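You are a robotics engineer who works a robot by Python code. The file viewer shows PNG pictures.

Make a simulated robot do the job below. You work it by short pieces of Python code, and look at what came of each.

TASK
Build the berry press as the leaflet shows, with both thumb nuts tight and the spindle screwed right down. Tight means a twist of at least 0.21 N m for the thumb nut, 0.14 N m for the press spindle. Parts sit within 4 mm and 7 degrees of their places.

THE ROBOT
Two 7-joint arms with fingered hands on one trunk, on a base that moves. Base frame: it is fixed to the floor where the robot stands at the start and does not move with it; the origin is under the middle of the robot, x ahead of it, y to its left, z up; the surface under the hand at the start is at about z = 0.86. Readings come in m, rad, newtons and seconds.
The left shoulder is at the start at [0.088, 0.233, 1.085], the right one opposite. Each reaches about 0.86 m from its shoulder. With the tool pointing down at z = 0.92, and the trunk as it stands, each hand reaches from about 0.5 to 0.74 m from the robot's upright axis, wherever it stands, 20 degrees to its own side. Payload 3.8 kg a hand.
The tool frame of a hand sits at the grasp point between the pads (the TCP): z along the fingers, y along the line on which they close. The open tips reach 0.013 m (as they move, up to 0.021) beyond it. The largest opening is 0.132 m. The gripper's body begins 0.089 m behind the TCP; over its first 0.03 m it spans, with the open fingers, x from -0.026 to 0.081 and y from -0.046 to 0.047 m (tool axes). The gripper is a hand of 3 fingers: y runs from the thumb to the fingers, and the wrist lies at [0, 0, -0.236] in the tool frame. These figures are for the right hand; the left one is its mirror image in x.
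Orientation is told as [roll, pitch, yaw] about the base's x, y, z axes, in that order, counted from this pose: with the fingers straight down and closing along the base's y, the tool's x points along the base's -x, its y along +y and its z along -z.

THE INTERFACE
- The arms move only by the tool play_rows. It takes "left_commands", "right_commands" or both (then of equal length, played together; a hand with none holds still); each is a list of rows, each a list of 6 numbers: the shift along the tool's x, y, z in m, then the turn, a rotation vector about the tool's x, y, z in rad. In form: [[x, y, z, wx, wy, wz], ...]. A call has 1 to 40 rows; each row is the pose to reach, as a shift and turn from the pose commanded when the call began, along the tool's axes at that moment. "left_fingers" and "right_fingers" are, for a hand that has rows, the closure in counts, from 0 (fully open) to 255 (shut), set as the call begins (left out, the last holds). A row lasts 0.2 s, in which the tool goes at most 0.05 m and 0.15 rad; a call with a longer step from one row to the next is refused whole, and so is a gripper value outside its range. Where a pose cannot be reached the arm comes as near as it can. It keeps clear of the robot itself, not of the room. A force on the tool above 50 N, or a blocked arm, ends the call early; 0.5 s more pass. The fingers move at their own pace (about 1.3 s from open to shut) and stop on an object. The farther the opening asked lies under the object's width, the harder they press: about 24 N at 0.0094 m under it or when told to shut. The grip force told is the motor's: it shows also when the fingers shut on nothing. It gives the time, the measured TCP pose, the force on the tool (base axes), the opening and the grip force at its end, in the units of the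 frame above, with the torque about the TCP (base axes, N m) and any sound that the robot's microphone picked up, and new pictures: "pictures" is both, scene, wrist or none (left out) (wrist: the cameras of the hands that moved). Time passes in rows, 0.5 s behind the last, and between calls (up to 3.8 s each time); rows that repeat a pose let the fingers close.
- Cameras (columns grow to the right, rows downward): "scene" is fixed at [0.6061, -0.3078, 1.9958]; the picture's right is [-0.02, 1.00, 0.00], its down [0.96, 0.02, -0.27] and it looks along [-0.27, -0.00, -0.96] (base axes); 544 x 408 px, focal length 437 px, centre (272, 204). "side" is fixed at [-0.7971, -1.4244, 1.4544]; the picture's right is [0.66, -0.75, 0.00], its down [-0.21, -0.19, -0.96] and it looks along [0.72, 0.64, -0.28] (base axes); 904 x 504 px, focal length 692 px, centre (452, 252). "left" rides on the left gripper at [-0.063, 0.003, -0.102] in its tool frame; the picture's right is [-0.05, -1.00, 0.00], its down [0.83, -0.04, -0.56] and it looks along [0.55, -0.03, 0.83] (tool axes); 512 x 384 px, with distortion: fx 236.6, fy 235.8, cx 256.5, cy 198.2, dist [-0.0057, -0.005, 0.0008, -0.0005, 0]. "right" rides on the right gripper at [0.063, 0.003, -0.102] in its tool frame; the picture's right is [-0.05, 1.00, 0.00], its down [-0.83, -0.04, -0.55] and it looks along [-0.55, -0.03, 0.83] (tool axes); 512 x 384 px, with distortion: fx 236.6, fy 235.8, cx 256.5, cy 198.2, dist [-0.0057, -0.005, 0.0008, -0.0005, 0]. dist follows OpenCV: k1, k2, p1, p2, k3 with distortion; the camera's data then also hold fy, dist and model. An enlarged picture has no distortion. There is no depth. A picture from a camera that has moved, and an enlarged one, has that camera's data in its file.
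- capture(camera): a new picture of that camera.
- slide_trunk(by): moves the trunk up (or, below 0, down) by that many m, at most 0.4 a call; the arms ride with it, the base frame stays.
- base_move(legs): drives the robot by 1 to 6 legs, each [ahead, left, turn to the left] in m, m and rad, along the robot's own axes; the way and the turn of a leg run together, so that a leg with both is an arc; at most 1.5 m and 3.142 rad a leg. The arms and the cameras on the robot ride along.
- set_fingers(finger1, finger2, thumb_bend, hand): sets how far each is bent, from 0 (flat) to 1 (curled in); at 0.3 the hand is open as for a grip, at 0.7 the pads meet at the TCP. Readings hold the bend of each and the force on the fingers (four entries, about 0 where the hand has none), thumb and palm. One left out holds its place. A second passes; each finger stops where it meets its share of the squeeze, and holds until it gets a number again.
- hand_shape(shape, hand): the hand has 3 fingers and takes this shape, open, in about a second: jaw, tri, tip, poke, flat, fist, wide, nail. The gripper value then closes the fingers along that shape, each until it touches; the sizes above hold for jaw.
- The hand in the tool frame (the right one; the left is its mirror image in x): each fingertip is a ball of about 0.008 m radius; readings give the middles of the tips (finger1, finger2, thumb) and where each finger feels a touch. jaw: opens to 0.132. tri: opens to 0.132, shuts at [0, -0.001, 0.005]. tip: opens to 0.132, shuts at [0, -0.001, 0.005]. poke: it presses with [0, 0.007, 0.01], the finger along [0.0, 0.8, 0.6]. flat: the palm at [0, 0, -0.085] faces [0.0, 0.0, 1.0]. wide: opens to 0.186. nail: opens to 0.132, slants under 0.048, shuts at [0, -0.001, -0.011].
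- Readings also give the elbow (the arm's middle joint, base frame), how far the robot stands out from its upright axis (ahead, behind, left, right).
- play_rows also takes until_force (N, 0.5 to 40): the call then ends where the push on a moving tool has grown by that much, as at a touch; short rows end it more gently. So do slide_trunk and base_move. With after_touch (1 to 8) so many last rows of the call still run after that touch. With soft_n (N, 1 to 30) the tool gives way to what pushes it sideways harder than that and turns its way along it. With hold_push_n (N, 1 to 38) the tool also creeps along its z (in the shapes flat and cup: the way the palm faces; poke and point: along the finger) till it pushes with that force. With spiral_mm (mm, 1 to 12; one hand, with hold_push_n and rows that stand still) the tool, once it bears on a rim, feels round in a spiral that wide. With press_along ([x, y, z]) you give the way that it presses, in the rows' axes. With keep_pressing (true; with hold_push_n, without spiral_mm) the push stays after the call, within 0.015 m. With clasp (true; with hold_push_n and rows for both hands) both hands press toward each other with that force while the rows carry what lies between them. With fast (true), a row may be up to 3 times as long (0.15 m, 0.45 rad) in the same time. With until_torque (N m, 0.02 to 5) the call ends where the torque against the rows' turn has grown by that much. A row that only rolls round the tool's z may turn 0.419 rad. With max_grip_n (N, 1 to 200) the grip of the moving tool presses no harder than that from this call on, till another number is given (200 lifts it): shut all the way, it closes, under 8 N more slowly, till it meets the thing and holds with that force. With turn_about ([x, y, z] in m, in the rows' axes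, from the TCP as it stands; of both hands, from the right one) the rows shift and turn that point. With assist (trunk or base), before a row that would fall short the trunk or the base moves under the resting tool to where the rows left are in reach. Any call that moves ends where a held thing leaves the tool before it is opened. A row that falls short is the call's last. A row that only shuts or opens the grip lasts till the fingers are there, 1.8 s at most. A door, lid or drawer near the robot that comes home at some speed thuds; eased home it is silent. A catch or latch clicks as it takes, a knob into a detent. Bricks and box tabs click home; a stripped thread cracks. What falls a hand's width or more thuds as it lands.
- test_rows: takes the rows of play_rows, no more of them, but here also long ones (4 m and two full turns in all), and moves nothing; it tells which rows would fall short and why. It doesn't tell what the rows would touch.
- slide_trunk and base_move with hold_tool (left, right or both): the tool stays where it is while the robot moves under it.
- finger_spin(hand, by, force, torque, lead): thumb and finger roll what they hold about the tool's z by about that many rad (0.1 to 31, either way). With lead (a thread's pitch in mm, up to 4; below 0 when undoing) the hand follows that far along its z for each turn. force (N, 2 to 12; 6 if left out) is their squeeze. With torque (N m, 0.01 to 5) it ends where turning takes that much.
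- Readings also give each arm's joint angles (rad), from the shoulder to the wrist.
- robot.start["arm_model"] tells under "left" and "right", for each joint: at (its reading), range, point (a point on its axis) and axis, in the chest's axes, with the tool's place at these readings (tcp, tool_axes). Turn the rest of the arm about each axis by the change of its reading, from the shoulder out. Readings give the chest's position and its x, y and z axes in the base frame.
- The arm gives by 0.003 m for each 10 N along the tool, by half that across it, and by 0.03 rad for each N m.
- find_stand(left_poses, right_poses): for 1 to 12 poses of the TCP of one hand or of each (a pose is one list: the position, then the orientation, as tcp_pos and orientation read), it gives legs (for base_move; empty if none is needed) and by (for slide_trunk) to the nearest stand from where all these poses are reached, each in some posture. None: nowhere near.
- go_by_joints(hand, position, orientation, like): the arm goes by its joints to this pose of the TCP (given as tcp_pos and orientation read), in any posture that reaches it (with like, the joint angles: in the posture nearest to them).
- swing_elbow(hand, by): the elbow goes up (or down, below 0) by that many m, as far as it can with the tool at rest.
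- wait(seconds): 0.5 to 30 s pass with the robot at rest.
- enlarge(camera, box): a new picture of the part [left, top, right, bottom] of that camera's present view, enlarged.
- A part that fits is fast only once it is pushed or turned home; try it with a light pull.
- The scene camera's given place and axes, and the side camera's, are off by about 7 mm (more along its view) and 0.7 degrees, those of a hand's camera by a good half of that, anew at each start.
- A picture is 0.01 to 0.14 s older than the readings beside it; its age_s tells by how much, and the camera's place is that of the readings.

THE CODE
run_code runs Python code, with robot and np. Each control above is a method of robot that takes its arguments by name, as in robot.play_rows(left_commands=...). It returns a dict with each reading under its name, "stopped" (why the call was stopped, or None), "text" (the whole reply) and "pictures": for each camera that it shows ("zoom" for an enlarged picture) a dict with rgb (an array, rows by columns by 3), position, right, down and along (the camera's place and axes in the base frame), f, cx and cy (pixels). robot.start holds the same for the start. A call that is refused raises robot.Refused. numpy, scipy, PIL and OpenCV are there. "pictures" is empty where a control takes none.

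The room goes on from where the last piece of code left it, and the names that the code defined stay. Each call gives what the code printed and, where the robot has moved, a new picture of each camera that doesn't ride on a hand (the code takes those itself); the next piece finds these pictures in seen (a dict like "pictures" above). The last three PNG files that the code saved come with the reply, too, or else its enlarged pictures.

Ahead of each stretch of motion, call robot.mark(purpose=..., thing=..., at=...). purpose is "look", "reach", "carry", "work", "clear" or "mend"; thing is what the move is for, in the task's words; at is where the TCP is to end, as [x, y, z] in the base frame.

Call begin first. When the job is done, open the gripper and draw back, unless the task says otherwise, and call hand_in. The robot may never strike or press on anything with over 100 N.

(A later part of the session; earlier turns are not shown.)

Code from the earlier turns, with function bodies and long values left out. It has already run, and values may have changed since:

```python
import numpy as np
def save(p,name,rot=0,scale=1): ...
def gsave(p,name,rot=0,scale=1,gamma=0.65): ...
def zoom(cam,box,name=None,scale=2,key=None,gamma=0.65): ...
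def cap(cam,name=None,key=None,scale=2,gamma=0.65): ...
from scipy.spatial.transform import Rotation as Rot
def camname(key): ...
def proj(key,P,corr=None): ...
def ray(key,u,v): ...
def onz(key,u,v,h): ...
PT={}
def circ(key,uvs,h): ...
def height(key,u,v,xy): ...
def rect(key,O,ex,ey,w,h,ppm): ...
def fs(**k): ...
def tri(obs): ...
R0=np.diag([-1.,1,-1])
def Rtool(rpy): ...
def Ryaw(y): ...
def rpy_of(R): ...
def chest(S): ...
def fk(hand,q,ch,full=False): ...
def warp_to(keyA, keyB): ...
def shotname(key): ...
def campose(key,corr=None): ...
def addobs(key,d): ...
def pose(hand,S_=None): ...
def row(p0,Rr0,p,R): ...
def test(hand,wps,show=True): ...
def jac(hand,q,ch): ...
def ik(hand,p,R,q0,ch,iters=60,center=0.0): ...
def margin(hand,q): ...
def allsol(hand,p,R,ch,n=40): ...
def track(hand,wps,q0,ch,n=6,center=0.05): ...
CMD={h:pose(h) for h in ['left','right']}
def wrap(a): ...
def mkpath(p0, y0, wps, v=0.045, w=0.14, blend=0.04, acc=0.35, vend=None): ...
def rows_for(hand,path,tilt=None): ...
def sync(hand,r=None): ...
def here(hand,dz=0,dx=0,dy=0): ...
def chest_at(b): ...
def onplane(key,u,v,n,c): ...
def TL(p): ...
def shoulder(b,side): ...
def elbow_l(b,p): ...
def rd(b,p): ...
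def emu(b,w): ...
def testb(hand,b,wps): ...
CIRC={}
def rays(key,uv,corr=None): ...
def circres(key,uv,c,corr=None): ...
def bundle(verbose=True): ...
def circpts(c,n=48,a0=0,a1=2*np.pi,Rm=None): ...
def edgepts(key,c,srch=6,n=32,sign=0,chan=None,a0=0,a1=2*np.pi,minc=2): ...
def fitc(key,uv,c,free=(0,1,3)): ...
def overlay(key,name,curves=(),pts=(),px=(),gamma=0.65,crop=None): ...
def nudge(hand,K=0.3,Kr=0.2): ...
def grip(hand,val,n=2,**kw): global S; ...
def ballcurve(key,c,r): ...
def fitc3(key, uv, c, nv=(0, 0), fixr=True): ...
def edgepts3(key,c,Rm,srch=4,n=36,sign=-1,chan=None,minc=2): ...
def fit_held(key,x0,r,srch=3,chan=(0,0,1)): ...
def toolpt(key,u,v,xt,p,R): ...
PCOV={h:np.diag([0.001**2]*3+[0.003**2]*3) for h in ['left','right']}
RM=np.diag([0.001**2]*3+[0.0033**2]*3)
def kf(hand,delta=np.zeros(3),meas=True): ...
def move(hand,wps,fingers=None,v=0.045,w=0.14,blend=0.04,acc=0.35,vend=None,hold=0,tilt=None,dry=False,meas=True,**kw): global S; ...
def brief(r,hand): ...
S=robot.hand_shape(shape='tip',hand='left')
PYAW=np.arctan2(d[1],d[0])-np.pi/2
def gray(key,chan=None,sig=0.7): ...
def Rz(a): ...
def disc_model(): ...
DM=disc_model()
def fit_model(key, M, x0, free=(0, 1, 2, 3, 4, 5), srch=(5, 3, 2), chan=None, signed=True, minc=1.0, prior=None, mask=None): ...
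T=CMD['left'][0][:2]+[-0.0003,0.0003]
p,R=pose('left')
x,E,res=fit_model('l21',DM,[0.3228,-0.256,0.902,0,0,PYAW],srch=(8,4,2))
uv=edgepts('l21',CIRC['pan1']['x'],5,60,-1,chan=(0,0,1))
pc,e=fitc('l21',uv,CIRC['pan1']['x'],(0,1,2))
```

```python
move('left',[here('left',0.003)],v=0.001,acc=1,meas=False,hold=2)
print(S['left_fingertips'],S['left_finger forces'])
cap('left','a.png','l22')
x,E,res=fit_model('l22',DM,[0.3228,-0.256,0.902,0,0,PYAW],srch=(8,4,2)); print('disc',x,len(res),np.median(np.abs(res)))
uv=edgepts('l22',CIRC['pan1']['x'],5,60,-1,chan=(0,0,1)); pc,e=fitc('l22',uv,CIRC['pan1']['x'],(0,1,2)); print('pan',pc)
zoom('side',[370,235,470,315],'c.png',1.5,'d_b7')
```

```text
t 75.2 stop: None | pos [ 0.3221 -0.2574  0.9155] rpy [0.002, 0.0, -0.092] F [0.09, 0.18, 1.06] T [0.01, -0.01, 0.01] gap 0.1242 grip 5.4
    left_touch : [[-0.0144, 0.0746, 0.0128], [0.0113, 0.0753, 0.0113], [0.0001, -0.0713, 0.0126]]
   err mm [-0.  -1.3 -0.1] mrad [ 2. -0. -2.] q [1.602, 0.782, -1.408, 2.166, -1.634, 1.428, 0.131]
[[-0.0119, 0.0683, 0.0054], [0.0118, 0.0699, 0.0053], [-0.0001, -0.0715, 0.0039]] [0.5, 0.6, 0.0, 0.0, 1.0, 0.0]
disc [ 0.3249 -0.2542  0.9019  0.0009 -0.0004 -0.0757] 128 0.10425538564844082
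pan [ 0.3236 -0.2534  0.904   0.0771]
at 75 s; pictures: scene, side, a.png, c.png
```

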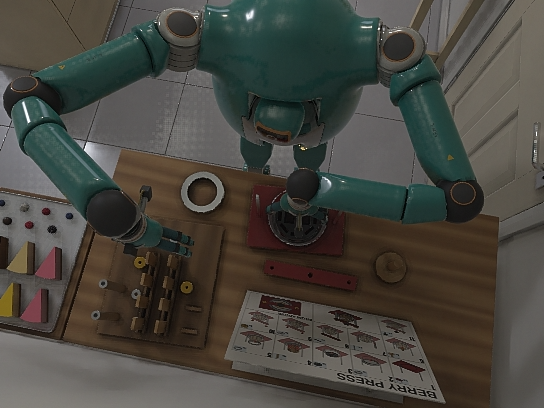

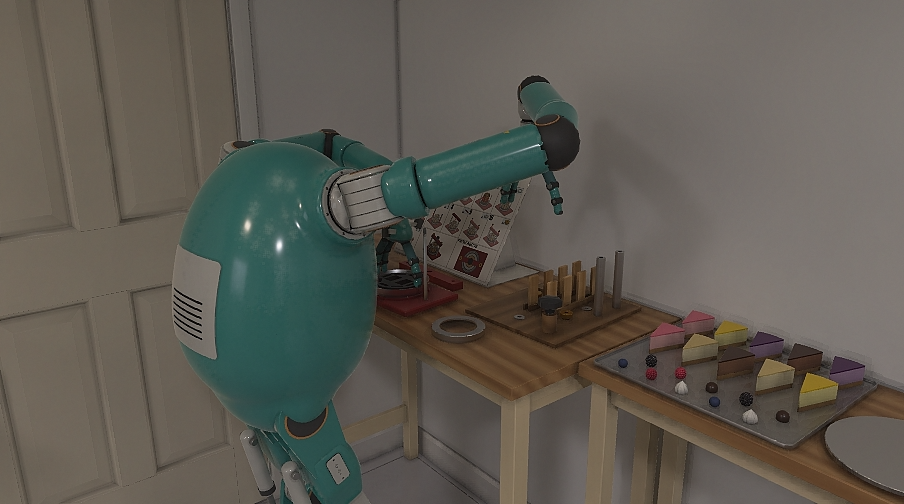

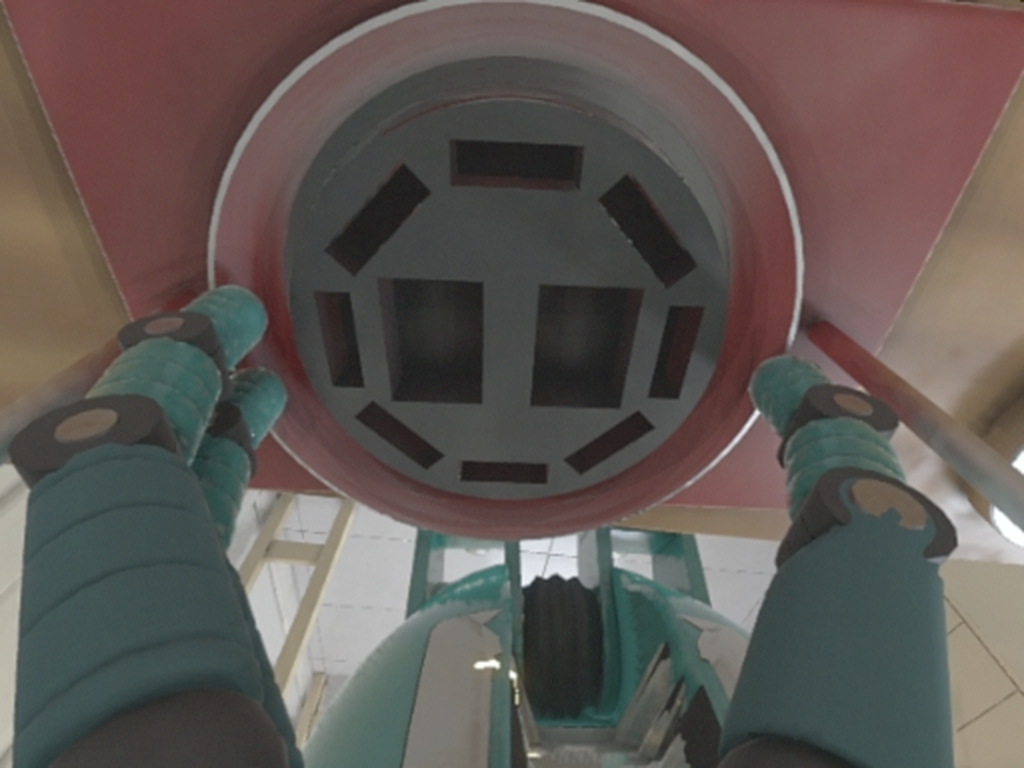

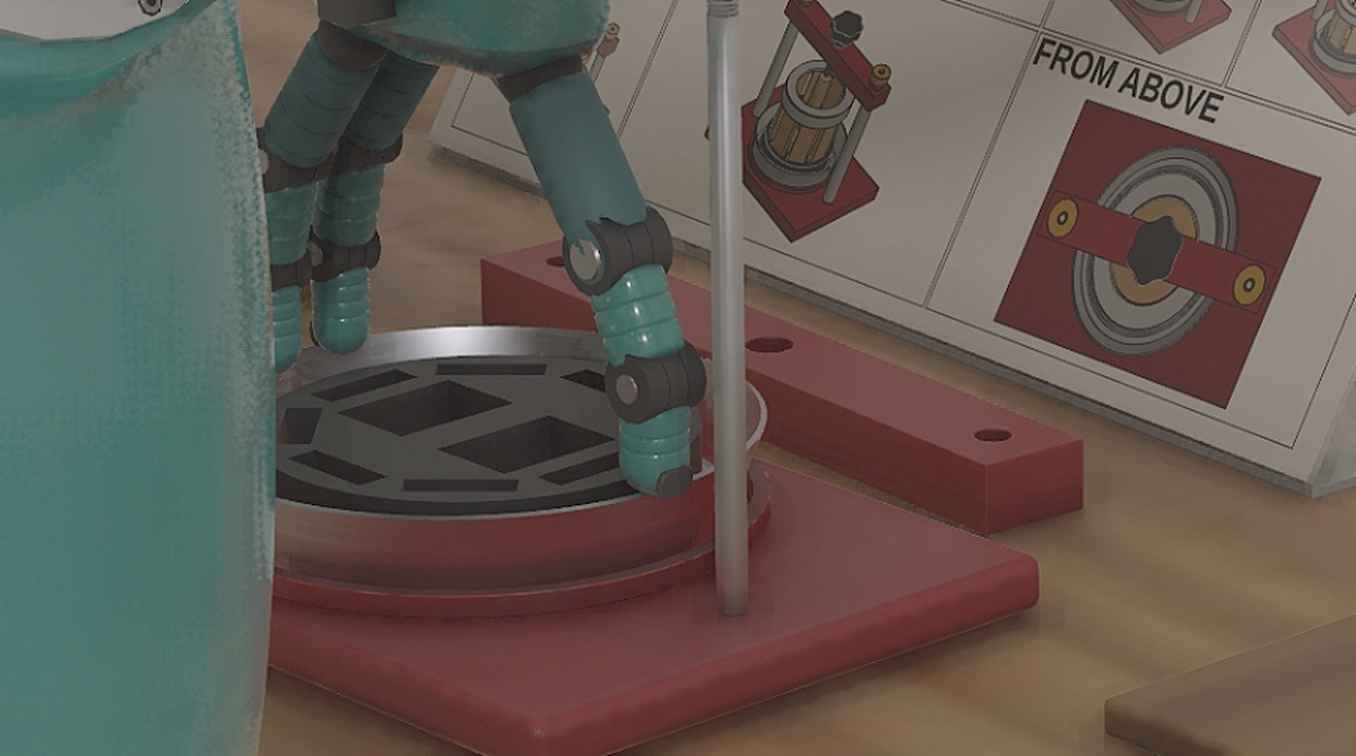

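```python
PL=CIRC['pl0']['x'][:2].copy()
robot.mark(purpose='clear',thing='slotted floor disc',at=[PL[0],PL[1],1.0])
wps=[here('left',0.175),[PL[0]-0.01,PL[1]-0.02,1.09,-0.17],[PL[0],PL[1],1.01,-0.17]]
if move('left',wps,blend=[0.025,0.05],dry=True): move('left',wps,blend=[0.025,0.05])
zoom('scene',[250,175,345,255],'a.png',2,'s_d1'); cap('left','b.png','l23')
x,E,res=fit_model('s_d1',DM,[0.324,-0.255,0.9015,0,0,PYAW],(0,1,5),srch=(8,4,2)); print('disc',x,len(res),np.median(np.abs(res)))
uv=edgepts('s_d1',CIRC['pan1']['x'],14,40,-1,chan=(0,0,1)); pc,e=fitc('s_d1',uv,CIRC['pan1']['x'],(0,1)); print('pan',pc,CIRC['ring']['x'],(PT['pRb']+PT['pLb'])/2)
overlay('s_d1','a.png',[circpts(pc)],[PT['pRt'],PT['pLt']],px=E)
```

```text
13 every row is in reach
 t 76.1 stop: stopped in row 2 (left hand): the held thing left the tool; the commanded pose is now the measured one | pos [ 0.3225 -0.2588  0.9228] rpy [0.002, 0.0, -0.092] F [-0.6, -0.3, -0.9] T [0.03, 0.0, -0.01] gap 0.1164 grip 0.0
disc [ 0.3249 -0.2545  0.9015  0.      0.     -0.0775] 88 0.2710116703083296
pan [ 0.3237 -0.2537  0.9037  0.0771] [ 0.3239 -0.2555  0.8819  0.077 ] [ 0.3238 -0.2551  0.8782]
at 76 s; pictures: scene, side, b.png, a.png
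```

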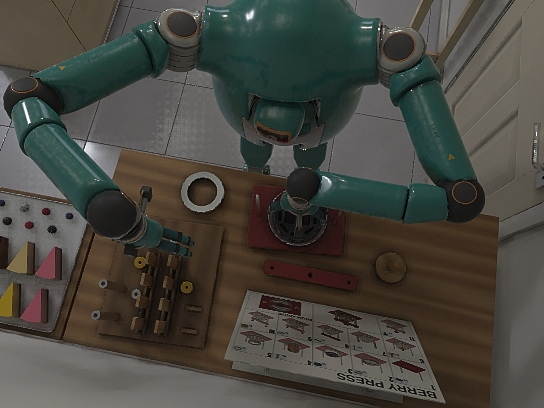

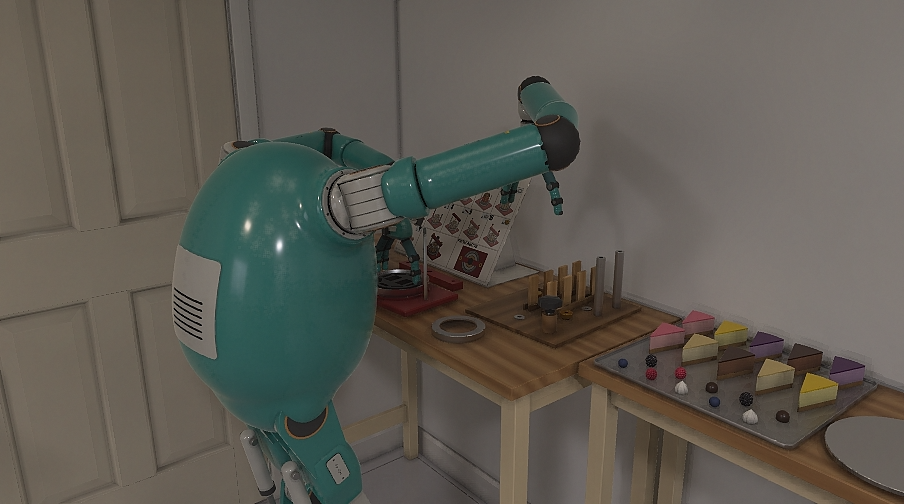

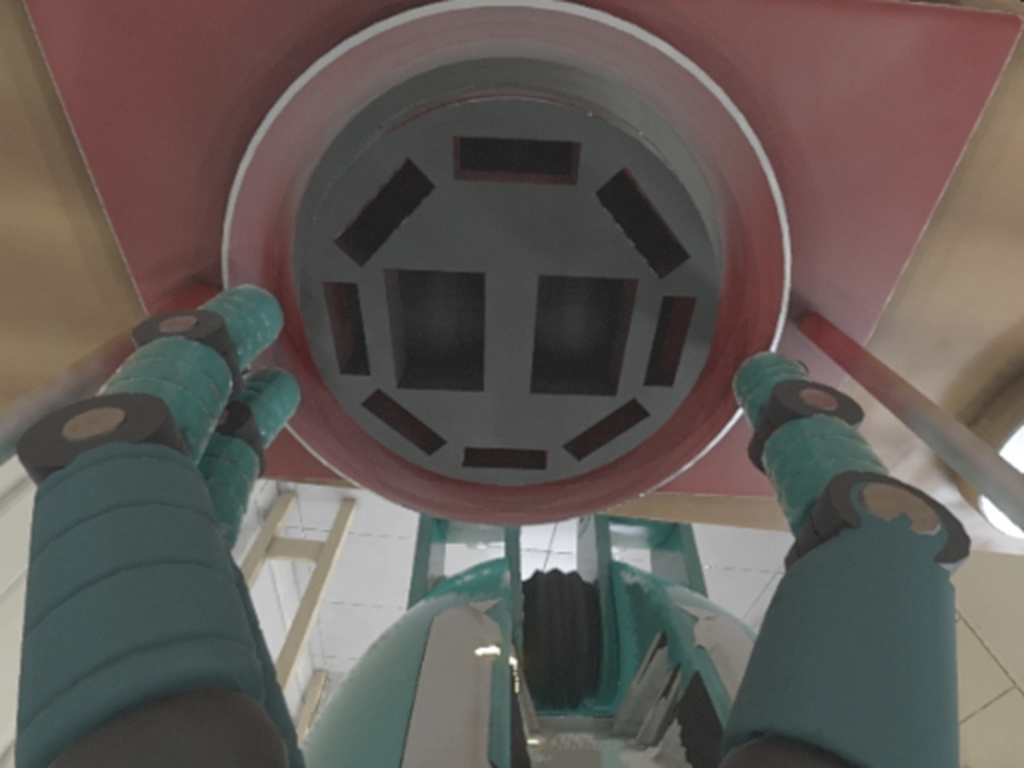

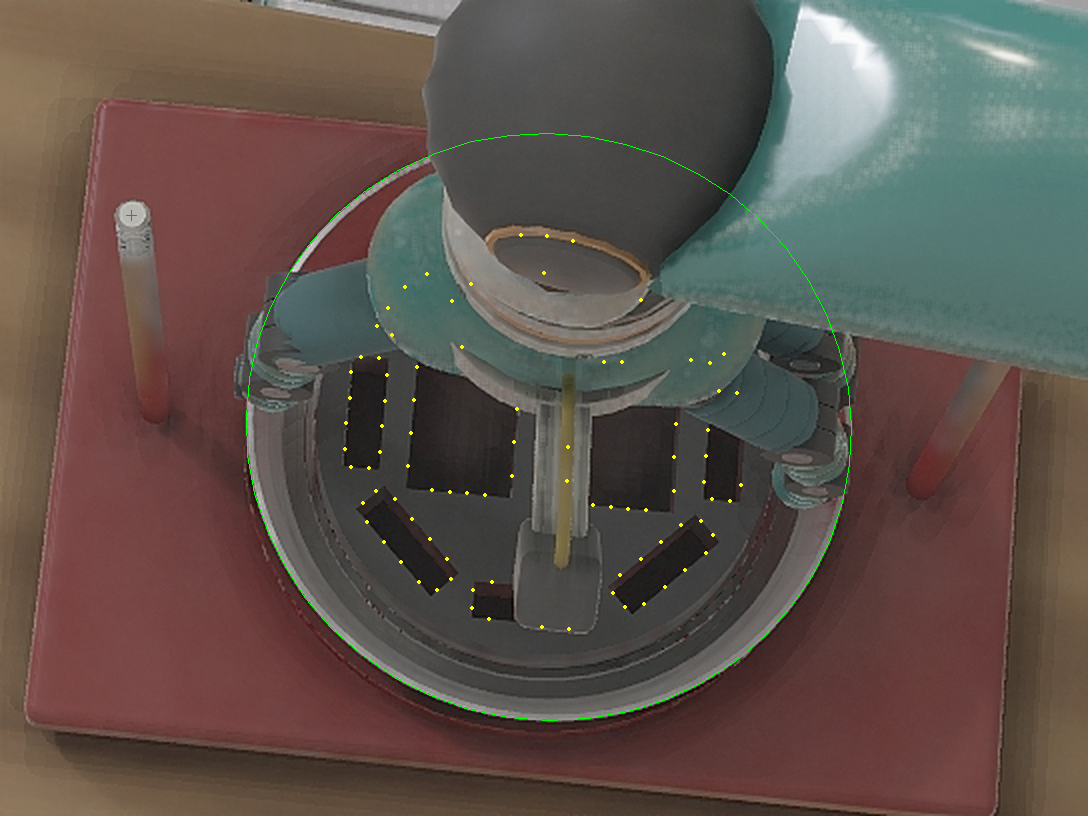

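```python
wps=[here('left',0.168),[PL[0]-0.01,PL[1]-0.02,1.09,-0.17],[PL[0],PL[1],1.01,-0.17]]
move('left',wps,blend=[0.025,0.05],fingers=160)
zoom('scene',[250,175,345,255],'a.png',2,'s_d2'); cap('left','b.png','l24')
x,E,res=fit_model('s_d2',DM,[0.3249,-0.2545,0.9015,0,0,-0.0775],(0,1,5),srch=(4,2,2)); print('disc',x,len(res),np.median(np.abs(res)))
DP=x.copy()
overlay('s_d2','a.png',[circpts(pc)],[PT['pRt'],PT['pLt']],px=E)
for k in ['A1','A2','A3','A4','B1','B2','B3']: print(k,PT[k])
PT['B4']=onz('s_st2',287.5,592,PT['B3'][2]); print(PT['B4'])
```

```text
t 79.0 stop: None | pos [ 0.4482 -0.0102  1.01  ] rpy [-0.002, 0.002, -0.167] F [0.7, -0.1, 0.5] T [-0.02, 0.0, 0.0] gap 0.0495 grip 0.1
   err mm [0.6 1.5 0. ] mrad [-2.  2.  3.] q [1.452, 1.435, -1.143, 1.906, -1.405, 1.571, -0.853]
disc [ 0.3248 -0.2545  0.9015  0.      0.     -0.0773] 128 0.19888996338978743
A1 [ 0.4501 -0.5678  0.948 ]
A2 [ 0.5017 -0.5739  0.948 ]
A3 [ 0.5538 -0.5799  0.948 ]
A4 [ 0.6056 -0.5859  0.948 ]
B1 [ 0.4436 -0.6223  0.948 ]
B2 [ 0.4955 -0.6285  0.948 ]
B3 [ 0.5473 -0.6345  0.948 ]
[ 0.5991 -0.6406  0.948 ]
at 79 s; pictures: scene, side, b.png, a.png
```

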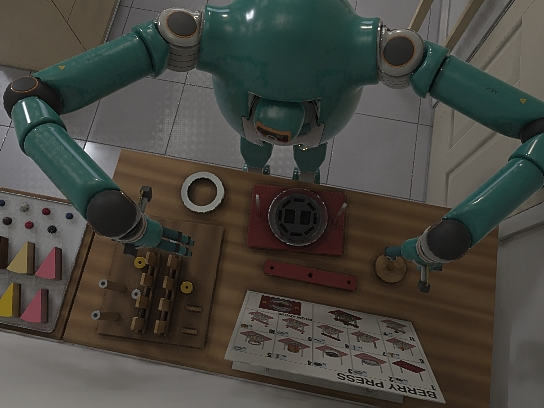

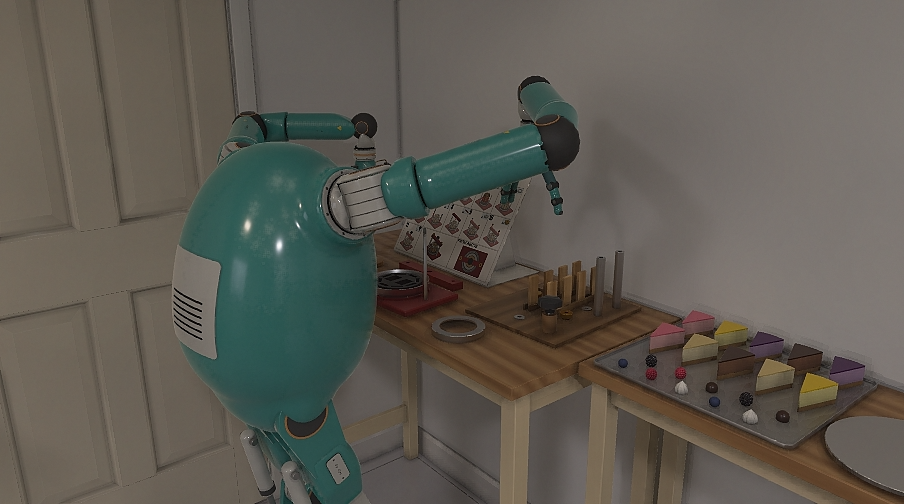

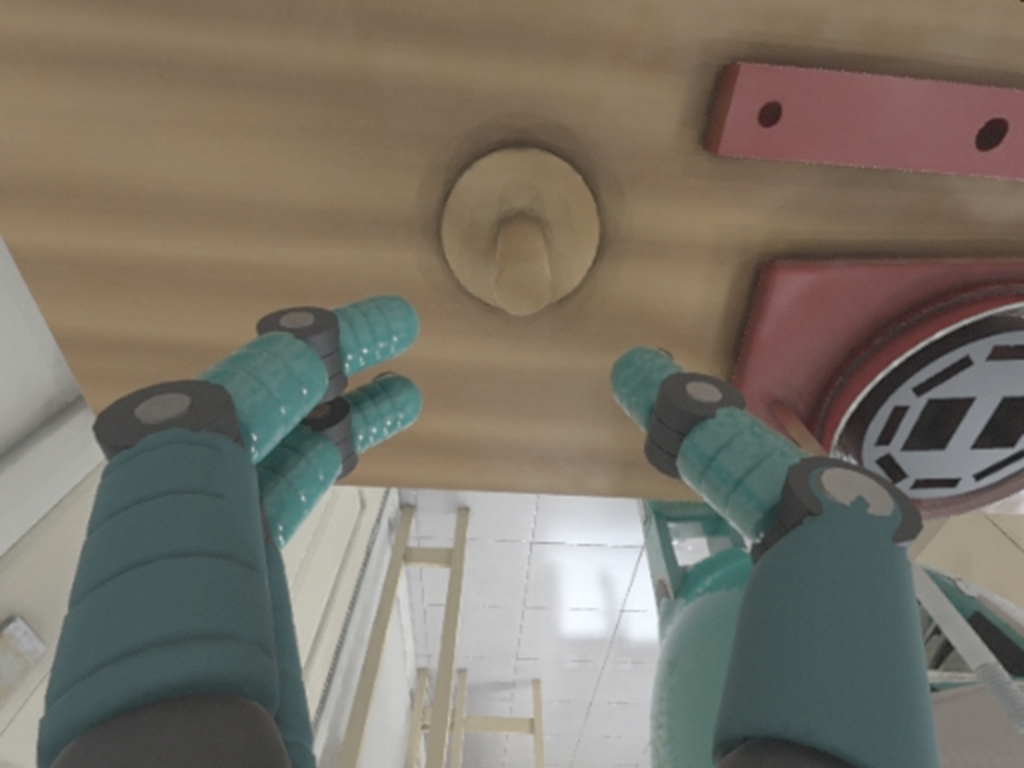

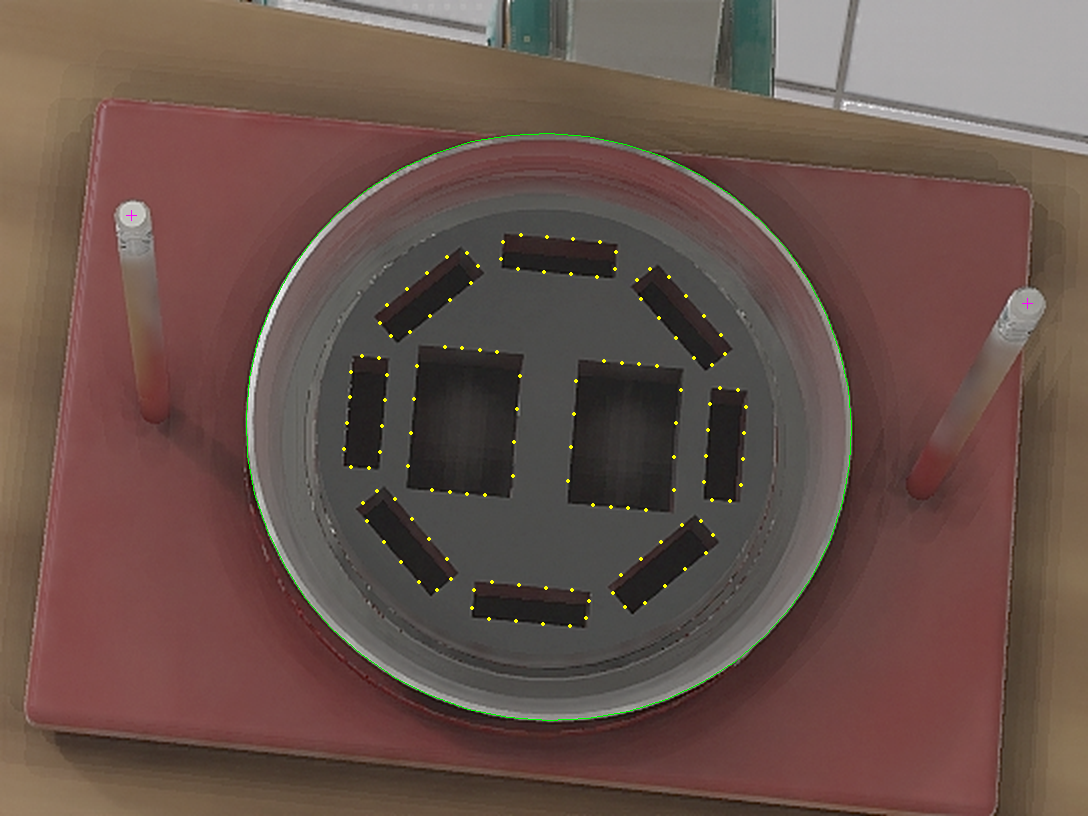

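```python
d=PT['A4']-PT['A1']; RY=np.arctan2(d[1],d[0]); print(RY)
PCOV['right']=RM*0.5; kf('right')
robot.mark(purpose='reach',thing='stave 1',at=[*PT['A1'][:2],0.944])
move('right',[[*PT['A1'][:2],0.975,RY]],fingers=209,v=0.03)
print(S['right_fingertips'])
cap('right','a.png','r3'); zoom('right',[195,110,325,230],'b.png',2,'r3_z')
p,R=pose('right'); tips=[p+R@np.array(t) for t in S['right_fingertips']]
def rectpts(c,yaw,hx,hy): return np.array([c+Rz(yaw)@[sx*hx,sy*hy,0] for sx,sy in[(1,1),(1,-1),(-1,-1),(-1,1)]])
overlay('r3_z','b.png',[ballcurve('r3_z',t,0.0088) for t in tips]+[rectpts(PT[k],RY,0.014,0.004) for k in['A1','A2','B1']],tips)
```

```text
-0.11634551864687553
 t 80.9 stop: None | pos [ 0.4505 -0.5678  0.9738] rpy [0.002, -0.003, -0.121] F [0.4, 0.0, -0.5] T [0.02, -0.01, -0.02] gap 0.0307 grip 8.6
   err mm [ 0.4 -0.  -1.2] mrad [ 2. -3. -5.] q [1.562, 1.199, -1.311, 1.766, 1.688, -1.487, -0.625]
[[0.0122, 0.0207, 0.006], [-0.0122, 0.0215, 0.0056], [-0.0005, -0.0283, 0.0053]]
at 81 s; pictures: scene, side, a.png, b.png
```

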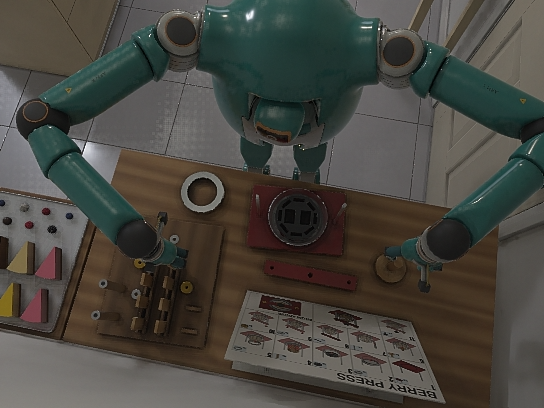

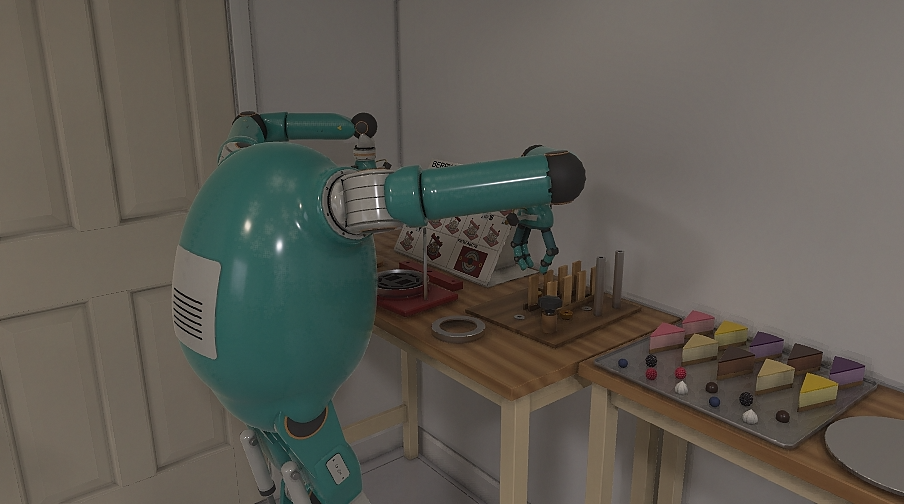

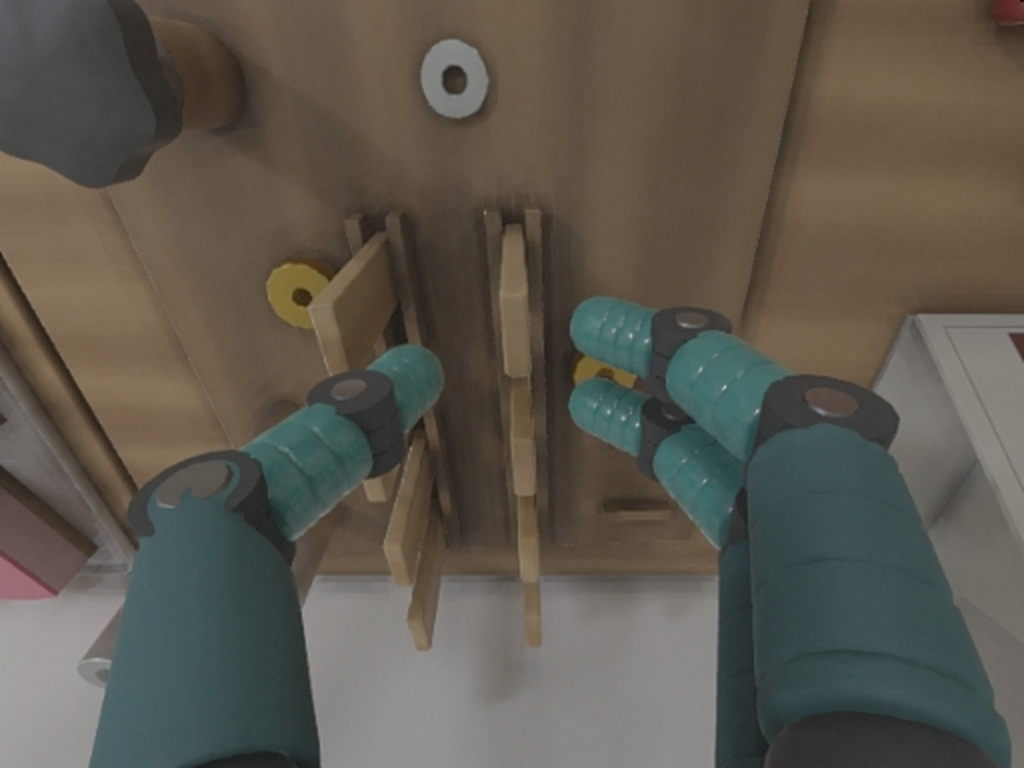

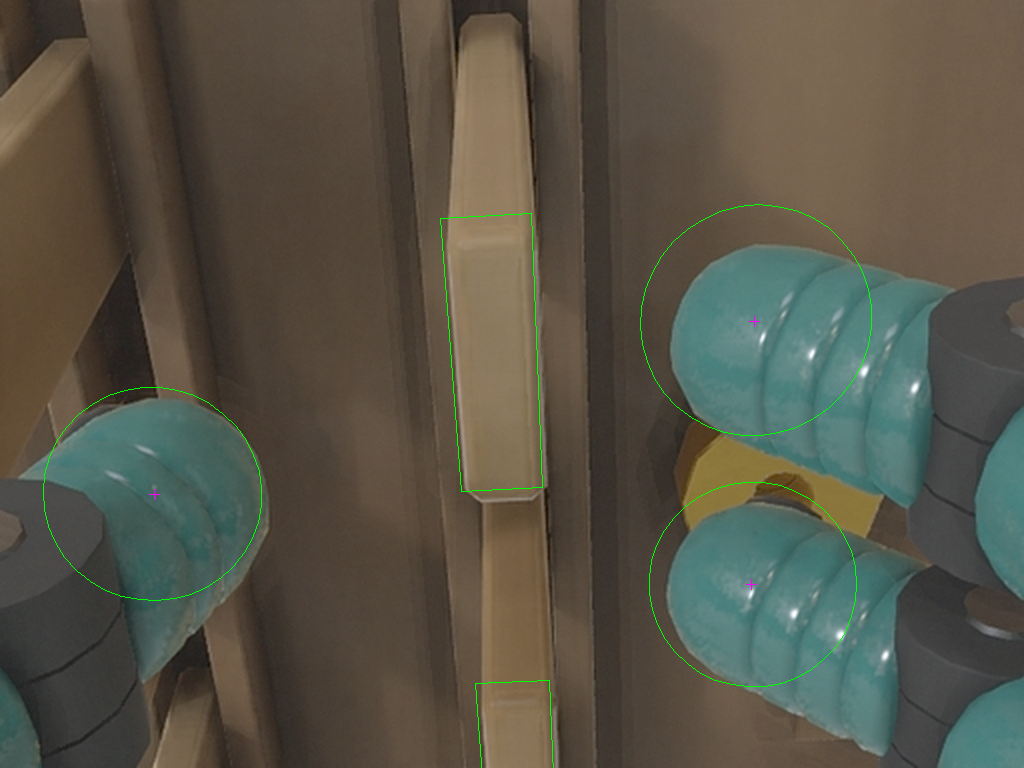

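```python
move('right',[[PT['A1'][0]+0.0003,PT['A1'][1],0.9432,RY]],v=0.02)
print(S['right_fingertips'])
z=zoom('right',[195,130,325,230],'b.png',2,'r4_z'); p,R=pose('right'); tips4=[p+R@np.array(t) for t in S['right_fingertips']]
overlay('r4_z','b.png',[ballcurve('r4_z',t,r_) for t,r_ in zip(tips4,[.0075,.0075,.008])]+[rectpts(PT[k],RY,0.014,0.004) for k in['A1']],tips4)
grip('right',255,2,max_grip_n=16)
zoom('right',[195,80,325,230],'a.png',2,'r5_z')
```

```text
t 82.3 stop: None | pos [ 0.4516 -0.5666  0.9438] rpy [0.005, -0.003, -0.118] F [0.1, 0.1, -0.1] T [0.0, 0.02, 0.01] gap 0.024 grip 0.1
   err mm [1.2 1.2 0.6] mrad [ 5. -4. -2.] q [1.51, 1.182, -1.328, 1.77, 1.639, -1.436, -0.618]
[[0.0124, 0.0204, 0.0057], [-0.0117, 0.02, 0.0052], [0.0001, -0.0209, 0.0047]]
 t 83.9 stop: None | pos [ 0.4517 -0.5663  0.9436] rpy [0.005, -0.001, -0.118] F [-0.07, 0.0, 0.37] T [0.0, -0.02, -0.03] gap 0.0049 grip 16.0
    right_touch : [[0.011, 0.0037, 0.0042], [-0.0119, 0.0044, 0.0047], [-0.0002, -0.0036, 0.0042]]
   tips [[0.0121, 0.0083, 0.0058], [-0.0125, 0.0092, 0.0054], [0.0001, -0.0103, 0.0032]] ff [7.2, 7.3, 0.0, 0.0, 14.3, 0.1] bend [0.69, 0.69, 0.68]
at 84 s; pictures: scene, side, b.png, a.png
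```

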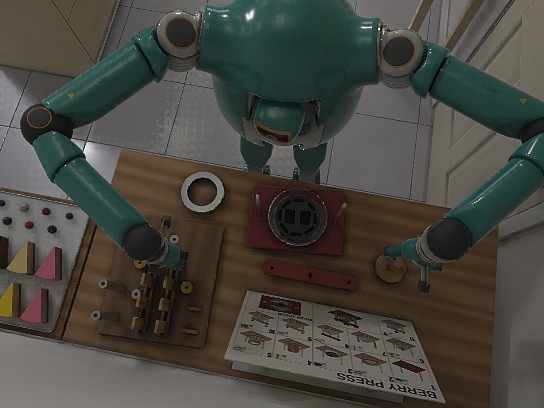

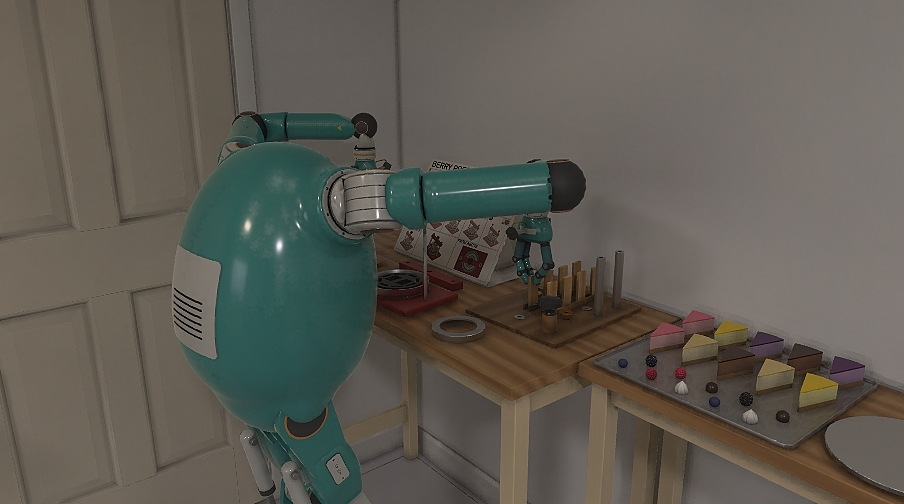

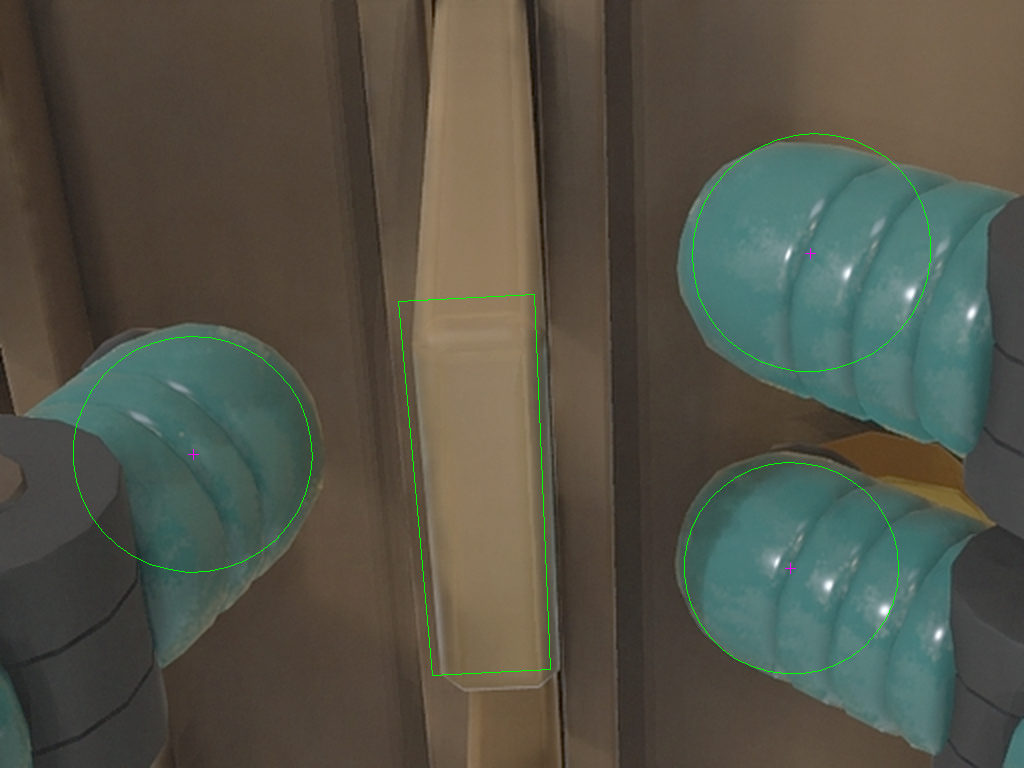

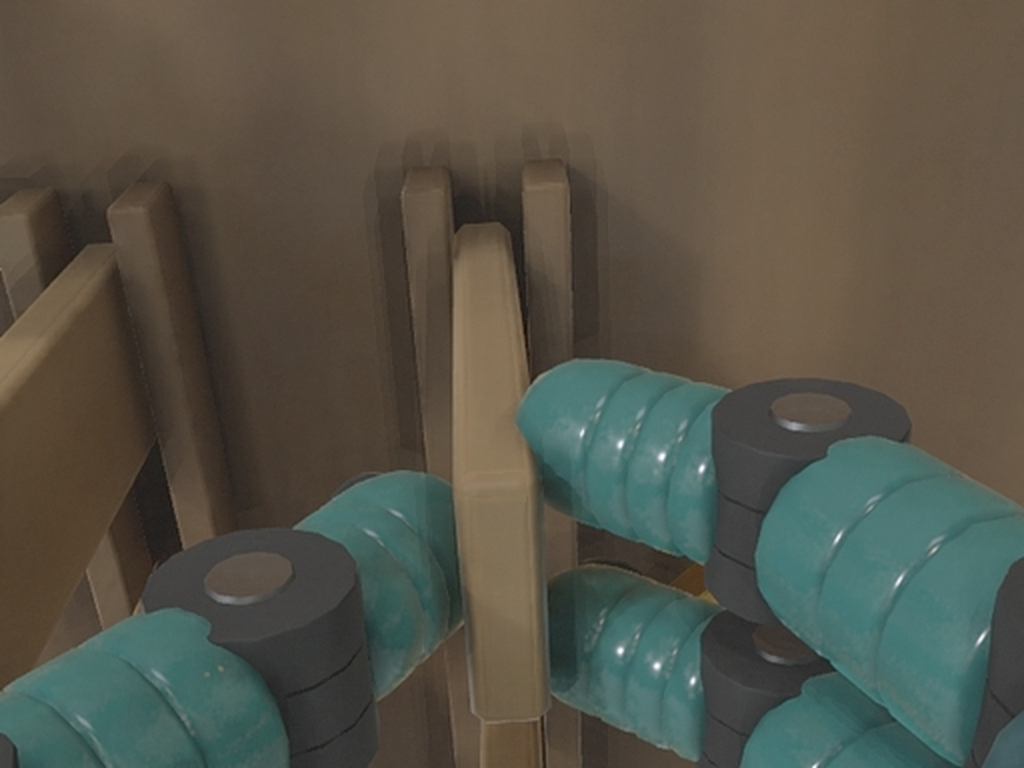

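```python
robot.mark(purpose='carry',thing='stave 1',at=[0.328,-0.209,0.963])
move('right',[here('right',0.11),[0.41,-0.44,1.06,RY]],blend=0.03,acc=0.3)
print(S['right_fingertips'],S['right_finger forces'])
zoom('right',[195,80,325,230],'a.png',2,'r6_z')
uv=proj('d0',CMD['right'][0])[0]; zoom('side',[uv[0]-50,uv[1]-30,uv[0]+50,uv[1]+45],'b.png',1.5,'d_h1')
```

```text
t 86.0 stop: None | pos [ 0.4108 -0.4393  1.0621] rpy [0.003, -0.003, -0.118] F [0.6, -0.9, 0.0] T [0.0, 0.03, -0.02] gap 0.0049 grip 16.4
    right_touch : [[0.0124, 0.0038, 0.006], [-0.012, 0.0037, 0.0047], [0.0002, -0.0041, 0.0035]]
   err mm [0.8 0.7 2.1] mrad [ 3. -3. -2.] q [1.787, 0.997, -1.25, 1.859, 1.827, -1.618, -0.265]
[[0.0121, 0.0083, 0.0058], [-0.0125, 0.0092, 0.0054], [0.0001, -0.0103, 0.0032]] [7.2, 7.2, 0.1, 0.0, 14.4, 0.1]
at 86 s; pictures: scene, side, a.png, b.png
```

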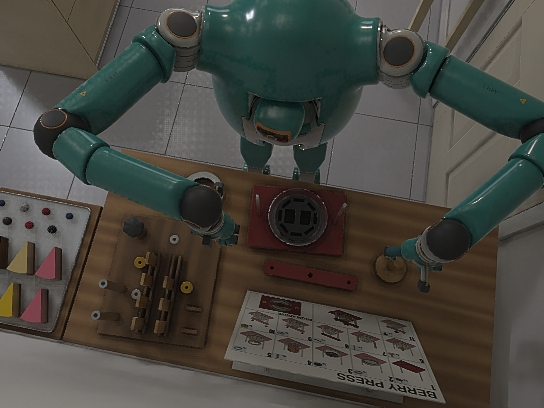

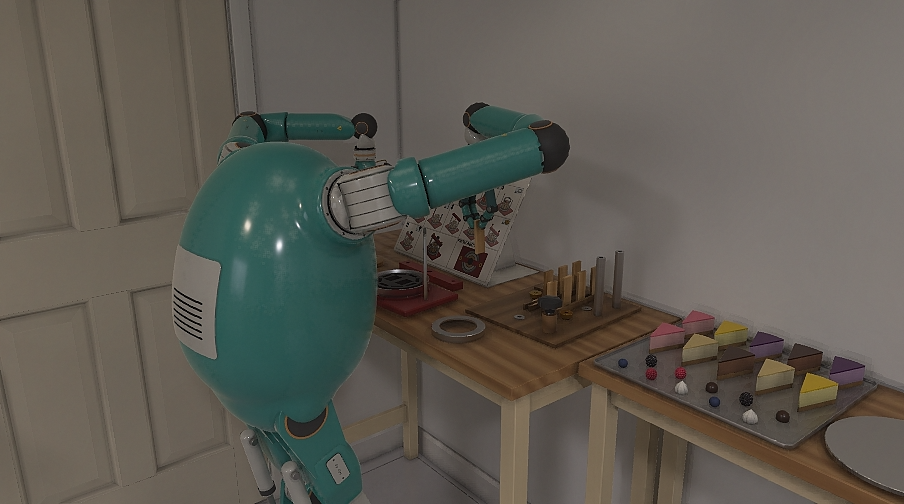

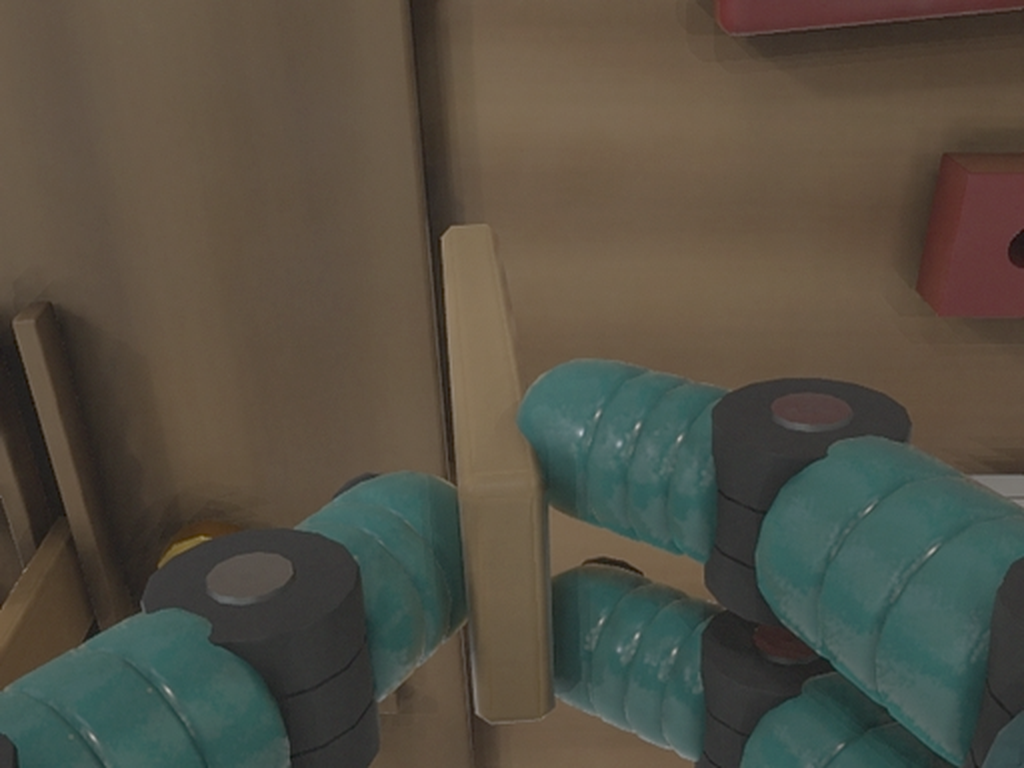

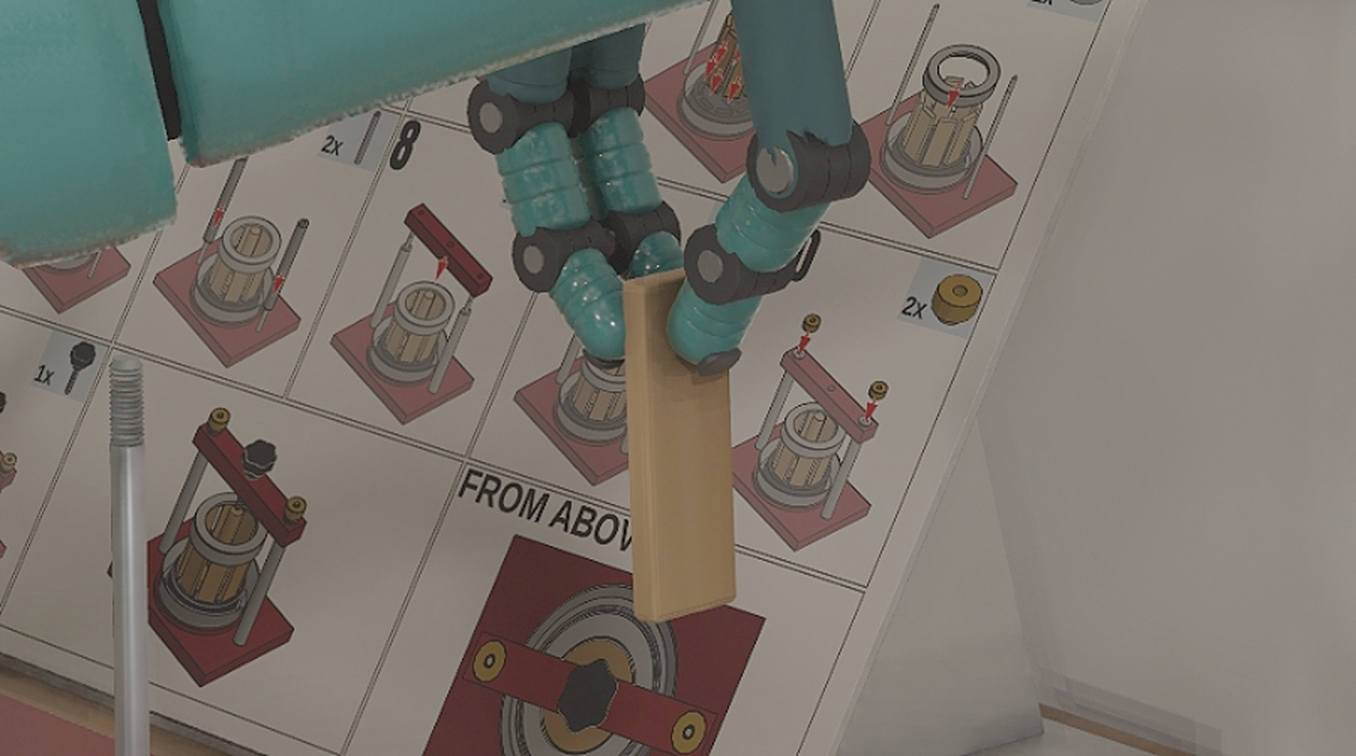

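```python
SH=np.array([0.014,0.004,0.0407]); SR=0.0016
def sil_model(key,x,H=SH,r=SR,n=10):
    R=Rot.from_rotvec([x[3],x[4],0]).as_matrix()@Rz(x[5]); pc=R.T@(campose(key)[0]-x[:3])-[0,0,H[2]]; Hi=H-r; E=[]
    for a in range(3):
        b,c=[i for i in range(3) if i!=a]
        for sb in(1,-1):
            for sc in(1,-1):
                e=np.zeros(3); e[b]=sb*Hi[b]; e[c]=sc*Hi[c]; t=np.eye(3)[a]; v=pc-e; v[a]=0; L=np.linalg.norm(v); v/=L
                for sg in(1,-1):
                    nn=sg*np.cross(t,v)*np.sqrt(1-(r/L)**2)+v*r/L
                    if nn[b]*sb>=0 and nn[c]*sc>=0:
                        m=n*2 if a==2 else (6 if a==0 else 5)
                        for s_ in np.linspace(-.85,.85,m): E.append((e+t*Hi[a]*s_+nn*r+[0,0,H[2]],t,-nn))
    return [np.array(a) for a in zip(*E)]
def fit_stave(key,x0,prior=(.003,.003,.003,.1,.05,.05),srch=(10,5,2),chan=(1,0,-0.6),H=SH,mask=None):
    x=np.array(x0,float)
    for sr in srch:
        M=sil_model(key,x,H); x,E,res=fit_model(key,M,x,srch=(sr,),chan=chan,signed=True,minc=0.7,prior=prior,mask=mask)
    return x,E,res
def RX(x): return Rot.from_rotvec([x[3],x[4],0]).as_matrix()@Rz(x[5])
def in_tool(x,hand='right',pr=None):
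    p,R=pr or pose(hand); return R.T@(x[:3]-p),R.T@RX(x)
def from_tool(pt,Rt,p,R):
    Rw=R@Rt; n=Rw[:,2]; rv=np.cross([0,0,1],n); rv=rv/max(np.linalg.norm(rv),1e-9)*np.arccos(np.clip(n[2],-1,1)); Y=Rot.from_rotvec(rv).as_matrix().T@Rw
    return np.r_[p+R@pt,rv[:2],np.arctan2(Y[1,0],Y[0,0])]
p,R=pose('right')
x0=from_tool(np.array([0,-0.003,0.0762]),Rot.from_rotvec([0.04,0,0]).as_matrix()@R0,p,R)
x,E,res=fit_stave('r6_z',x0); print(x,len(res),np.median(np.abs(res))); pt,Rt=in_tool(x); print(pt,Rot.from_matrix(Rt@R0.T).as_rotvec(),'top',pt+Rt[:,2]*0.0814)
def silpts(key,x): M=sil_model(key,x); return x[:3]+M[0]@RX(x).T
overlay('r6_z','a.png',px=E,pts=silpts('r6_z',x)[::2])
overlay('d_h1','b.png',pts=silpts('d_h1',x))
```

```text
[ 0.4163 -0.4435  0.9772 -0.0562  0.0138 -0.1176] 55 0.11960726505202646
[-0.0057 -0.0038  0.0849] [ 0.0604  0.0101 -0.0004] top [-0.0066  0.0011  0.0037]
at 86 s; pictures: a.png, b.png
```

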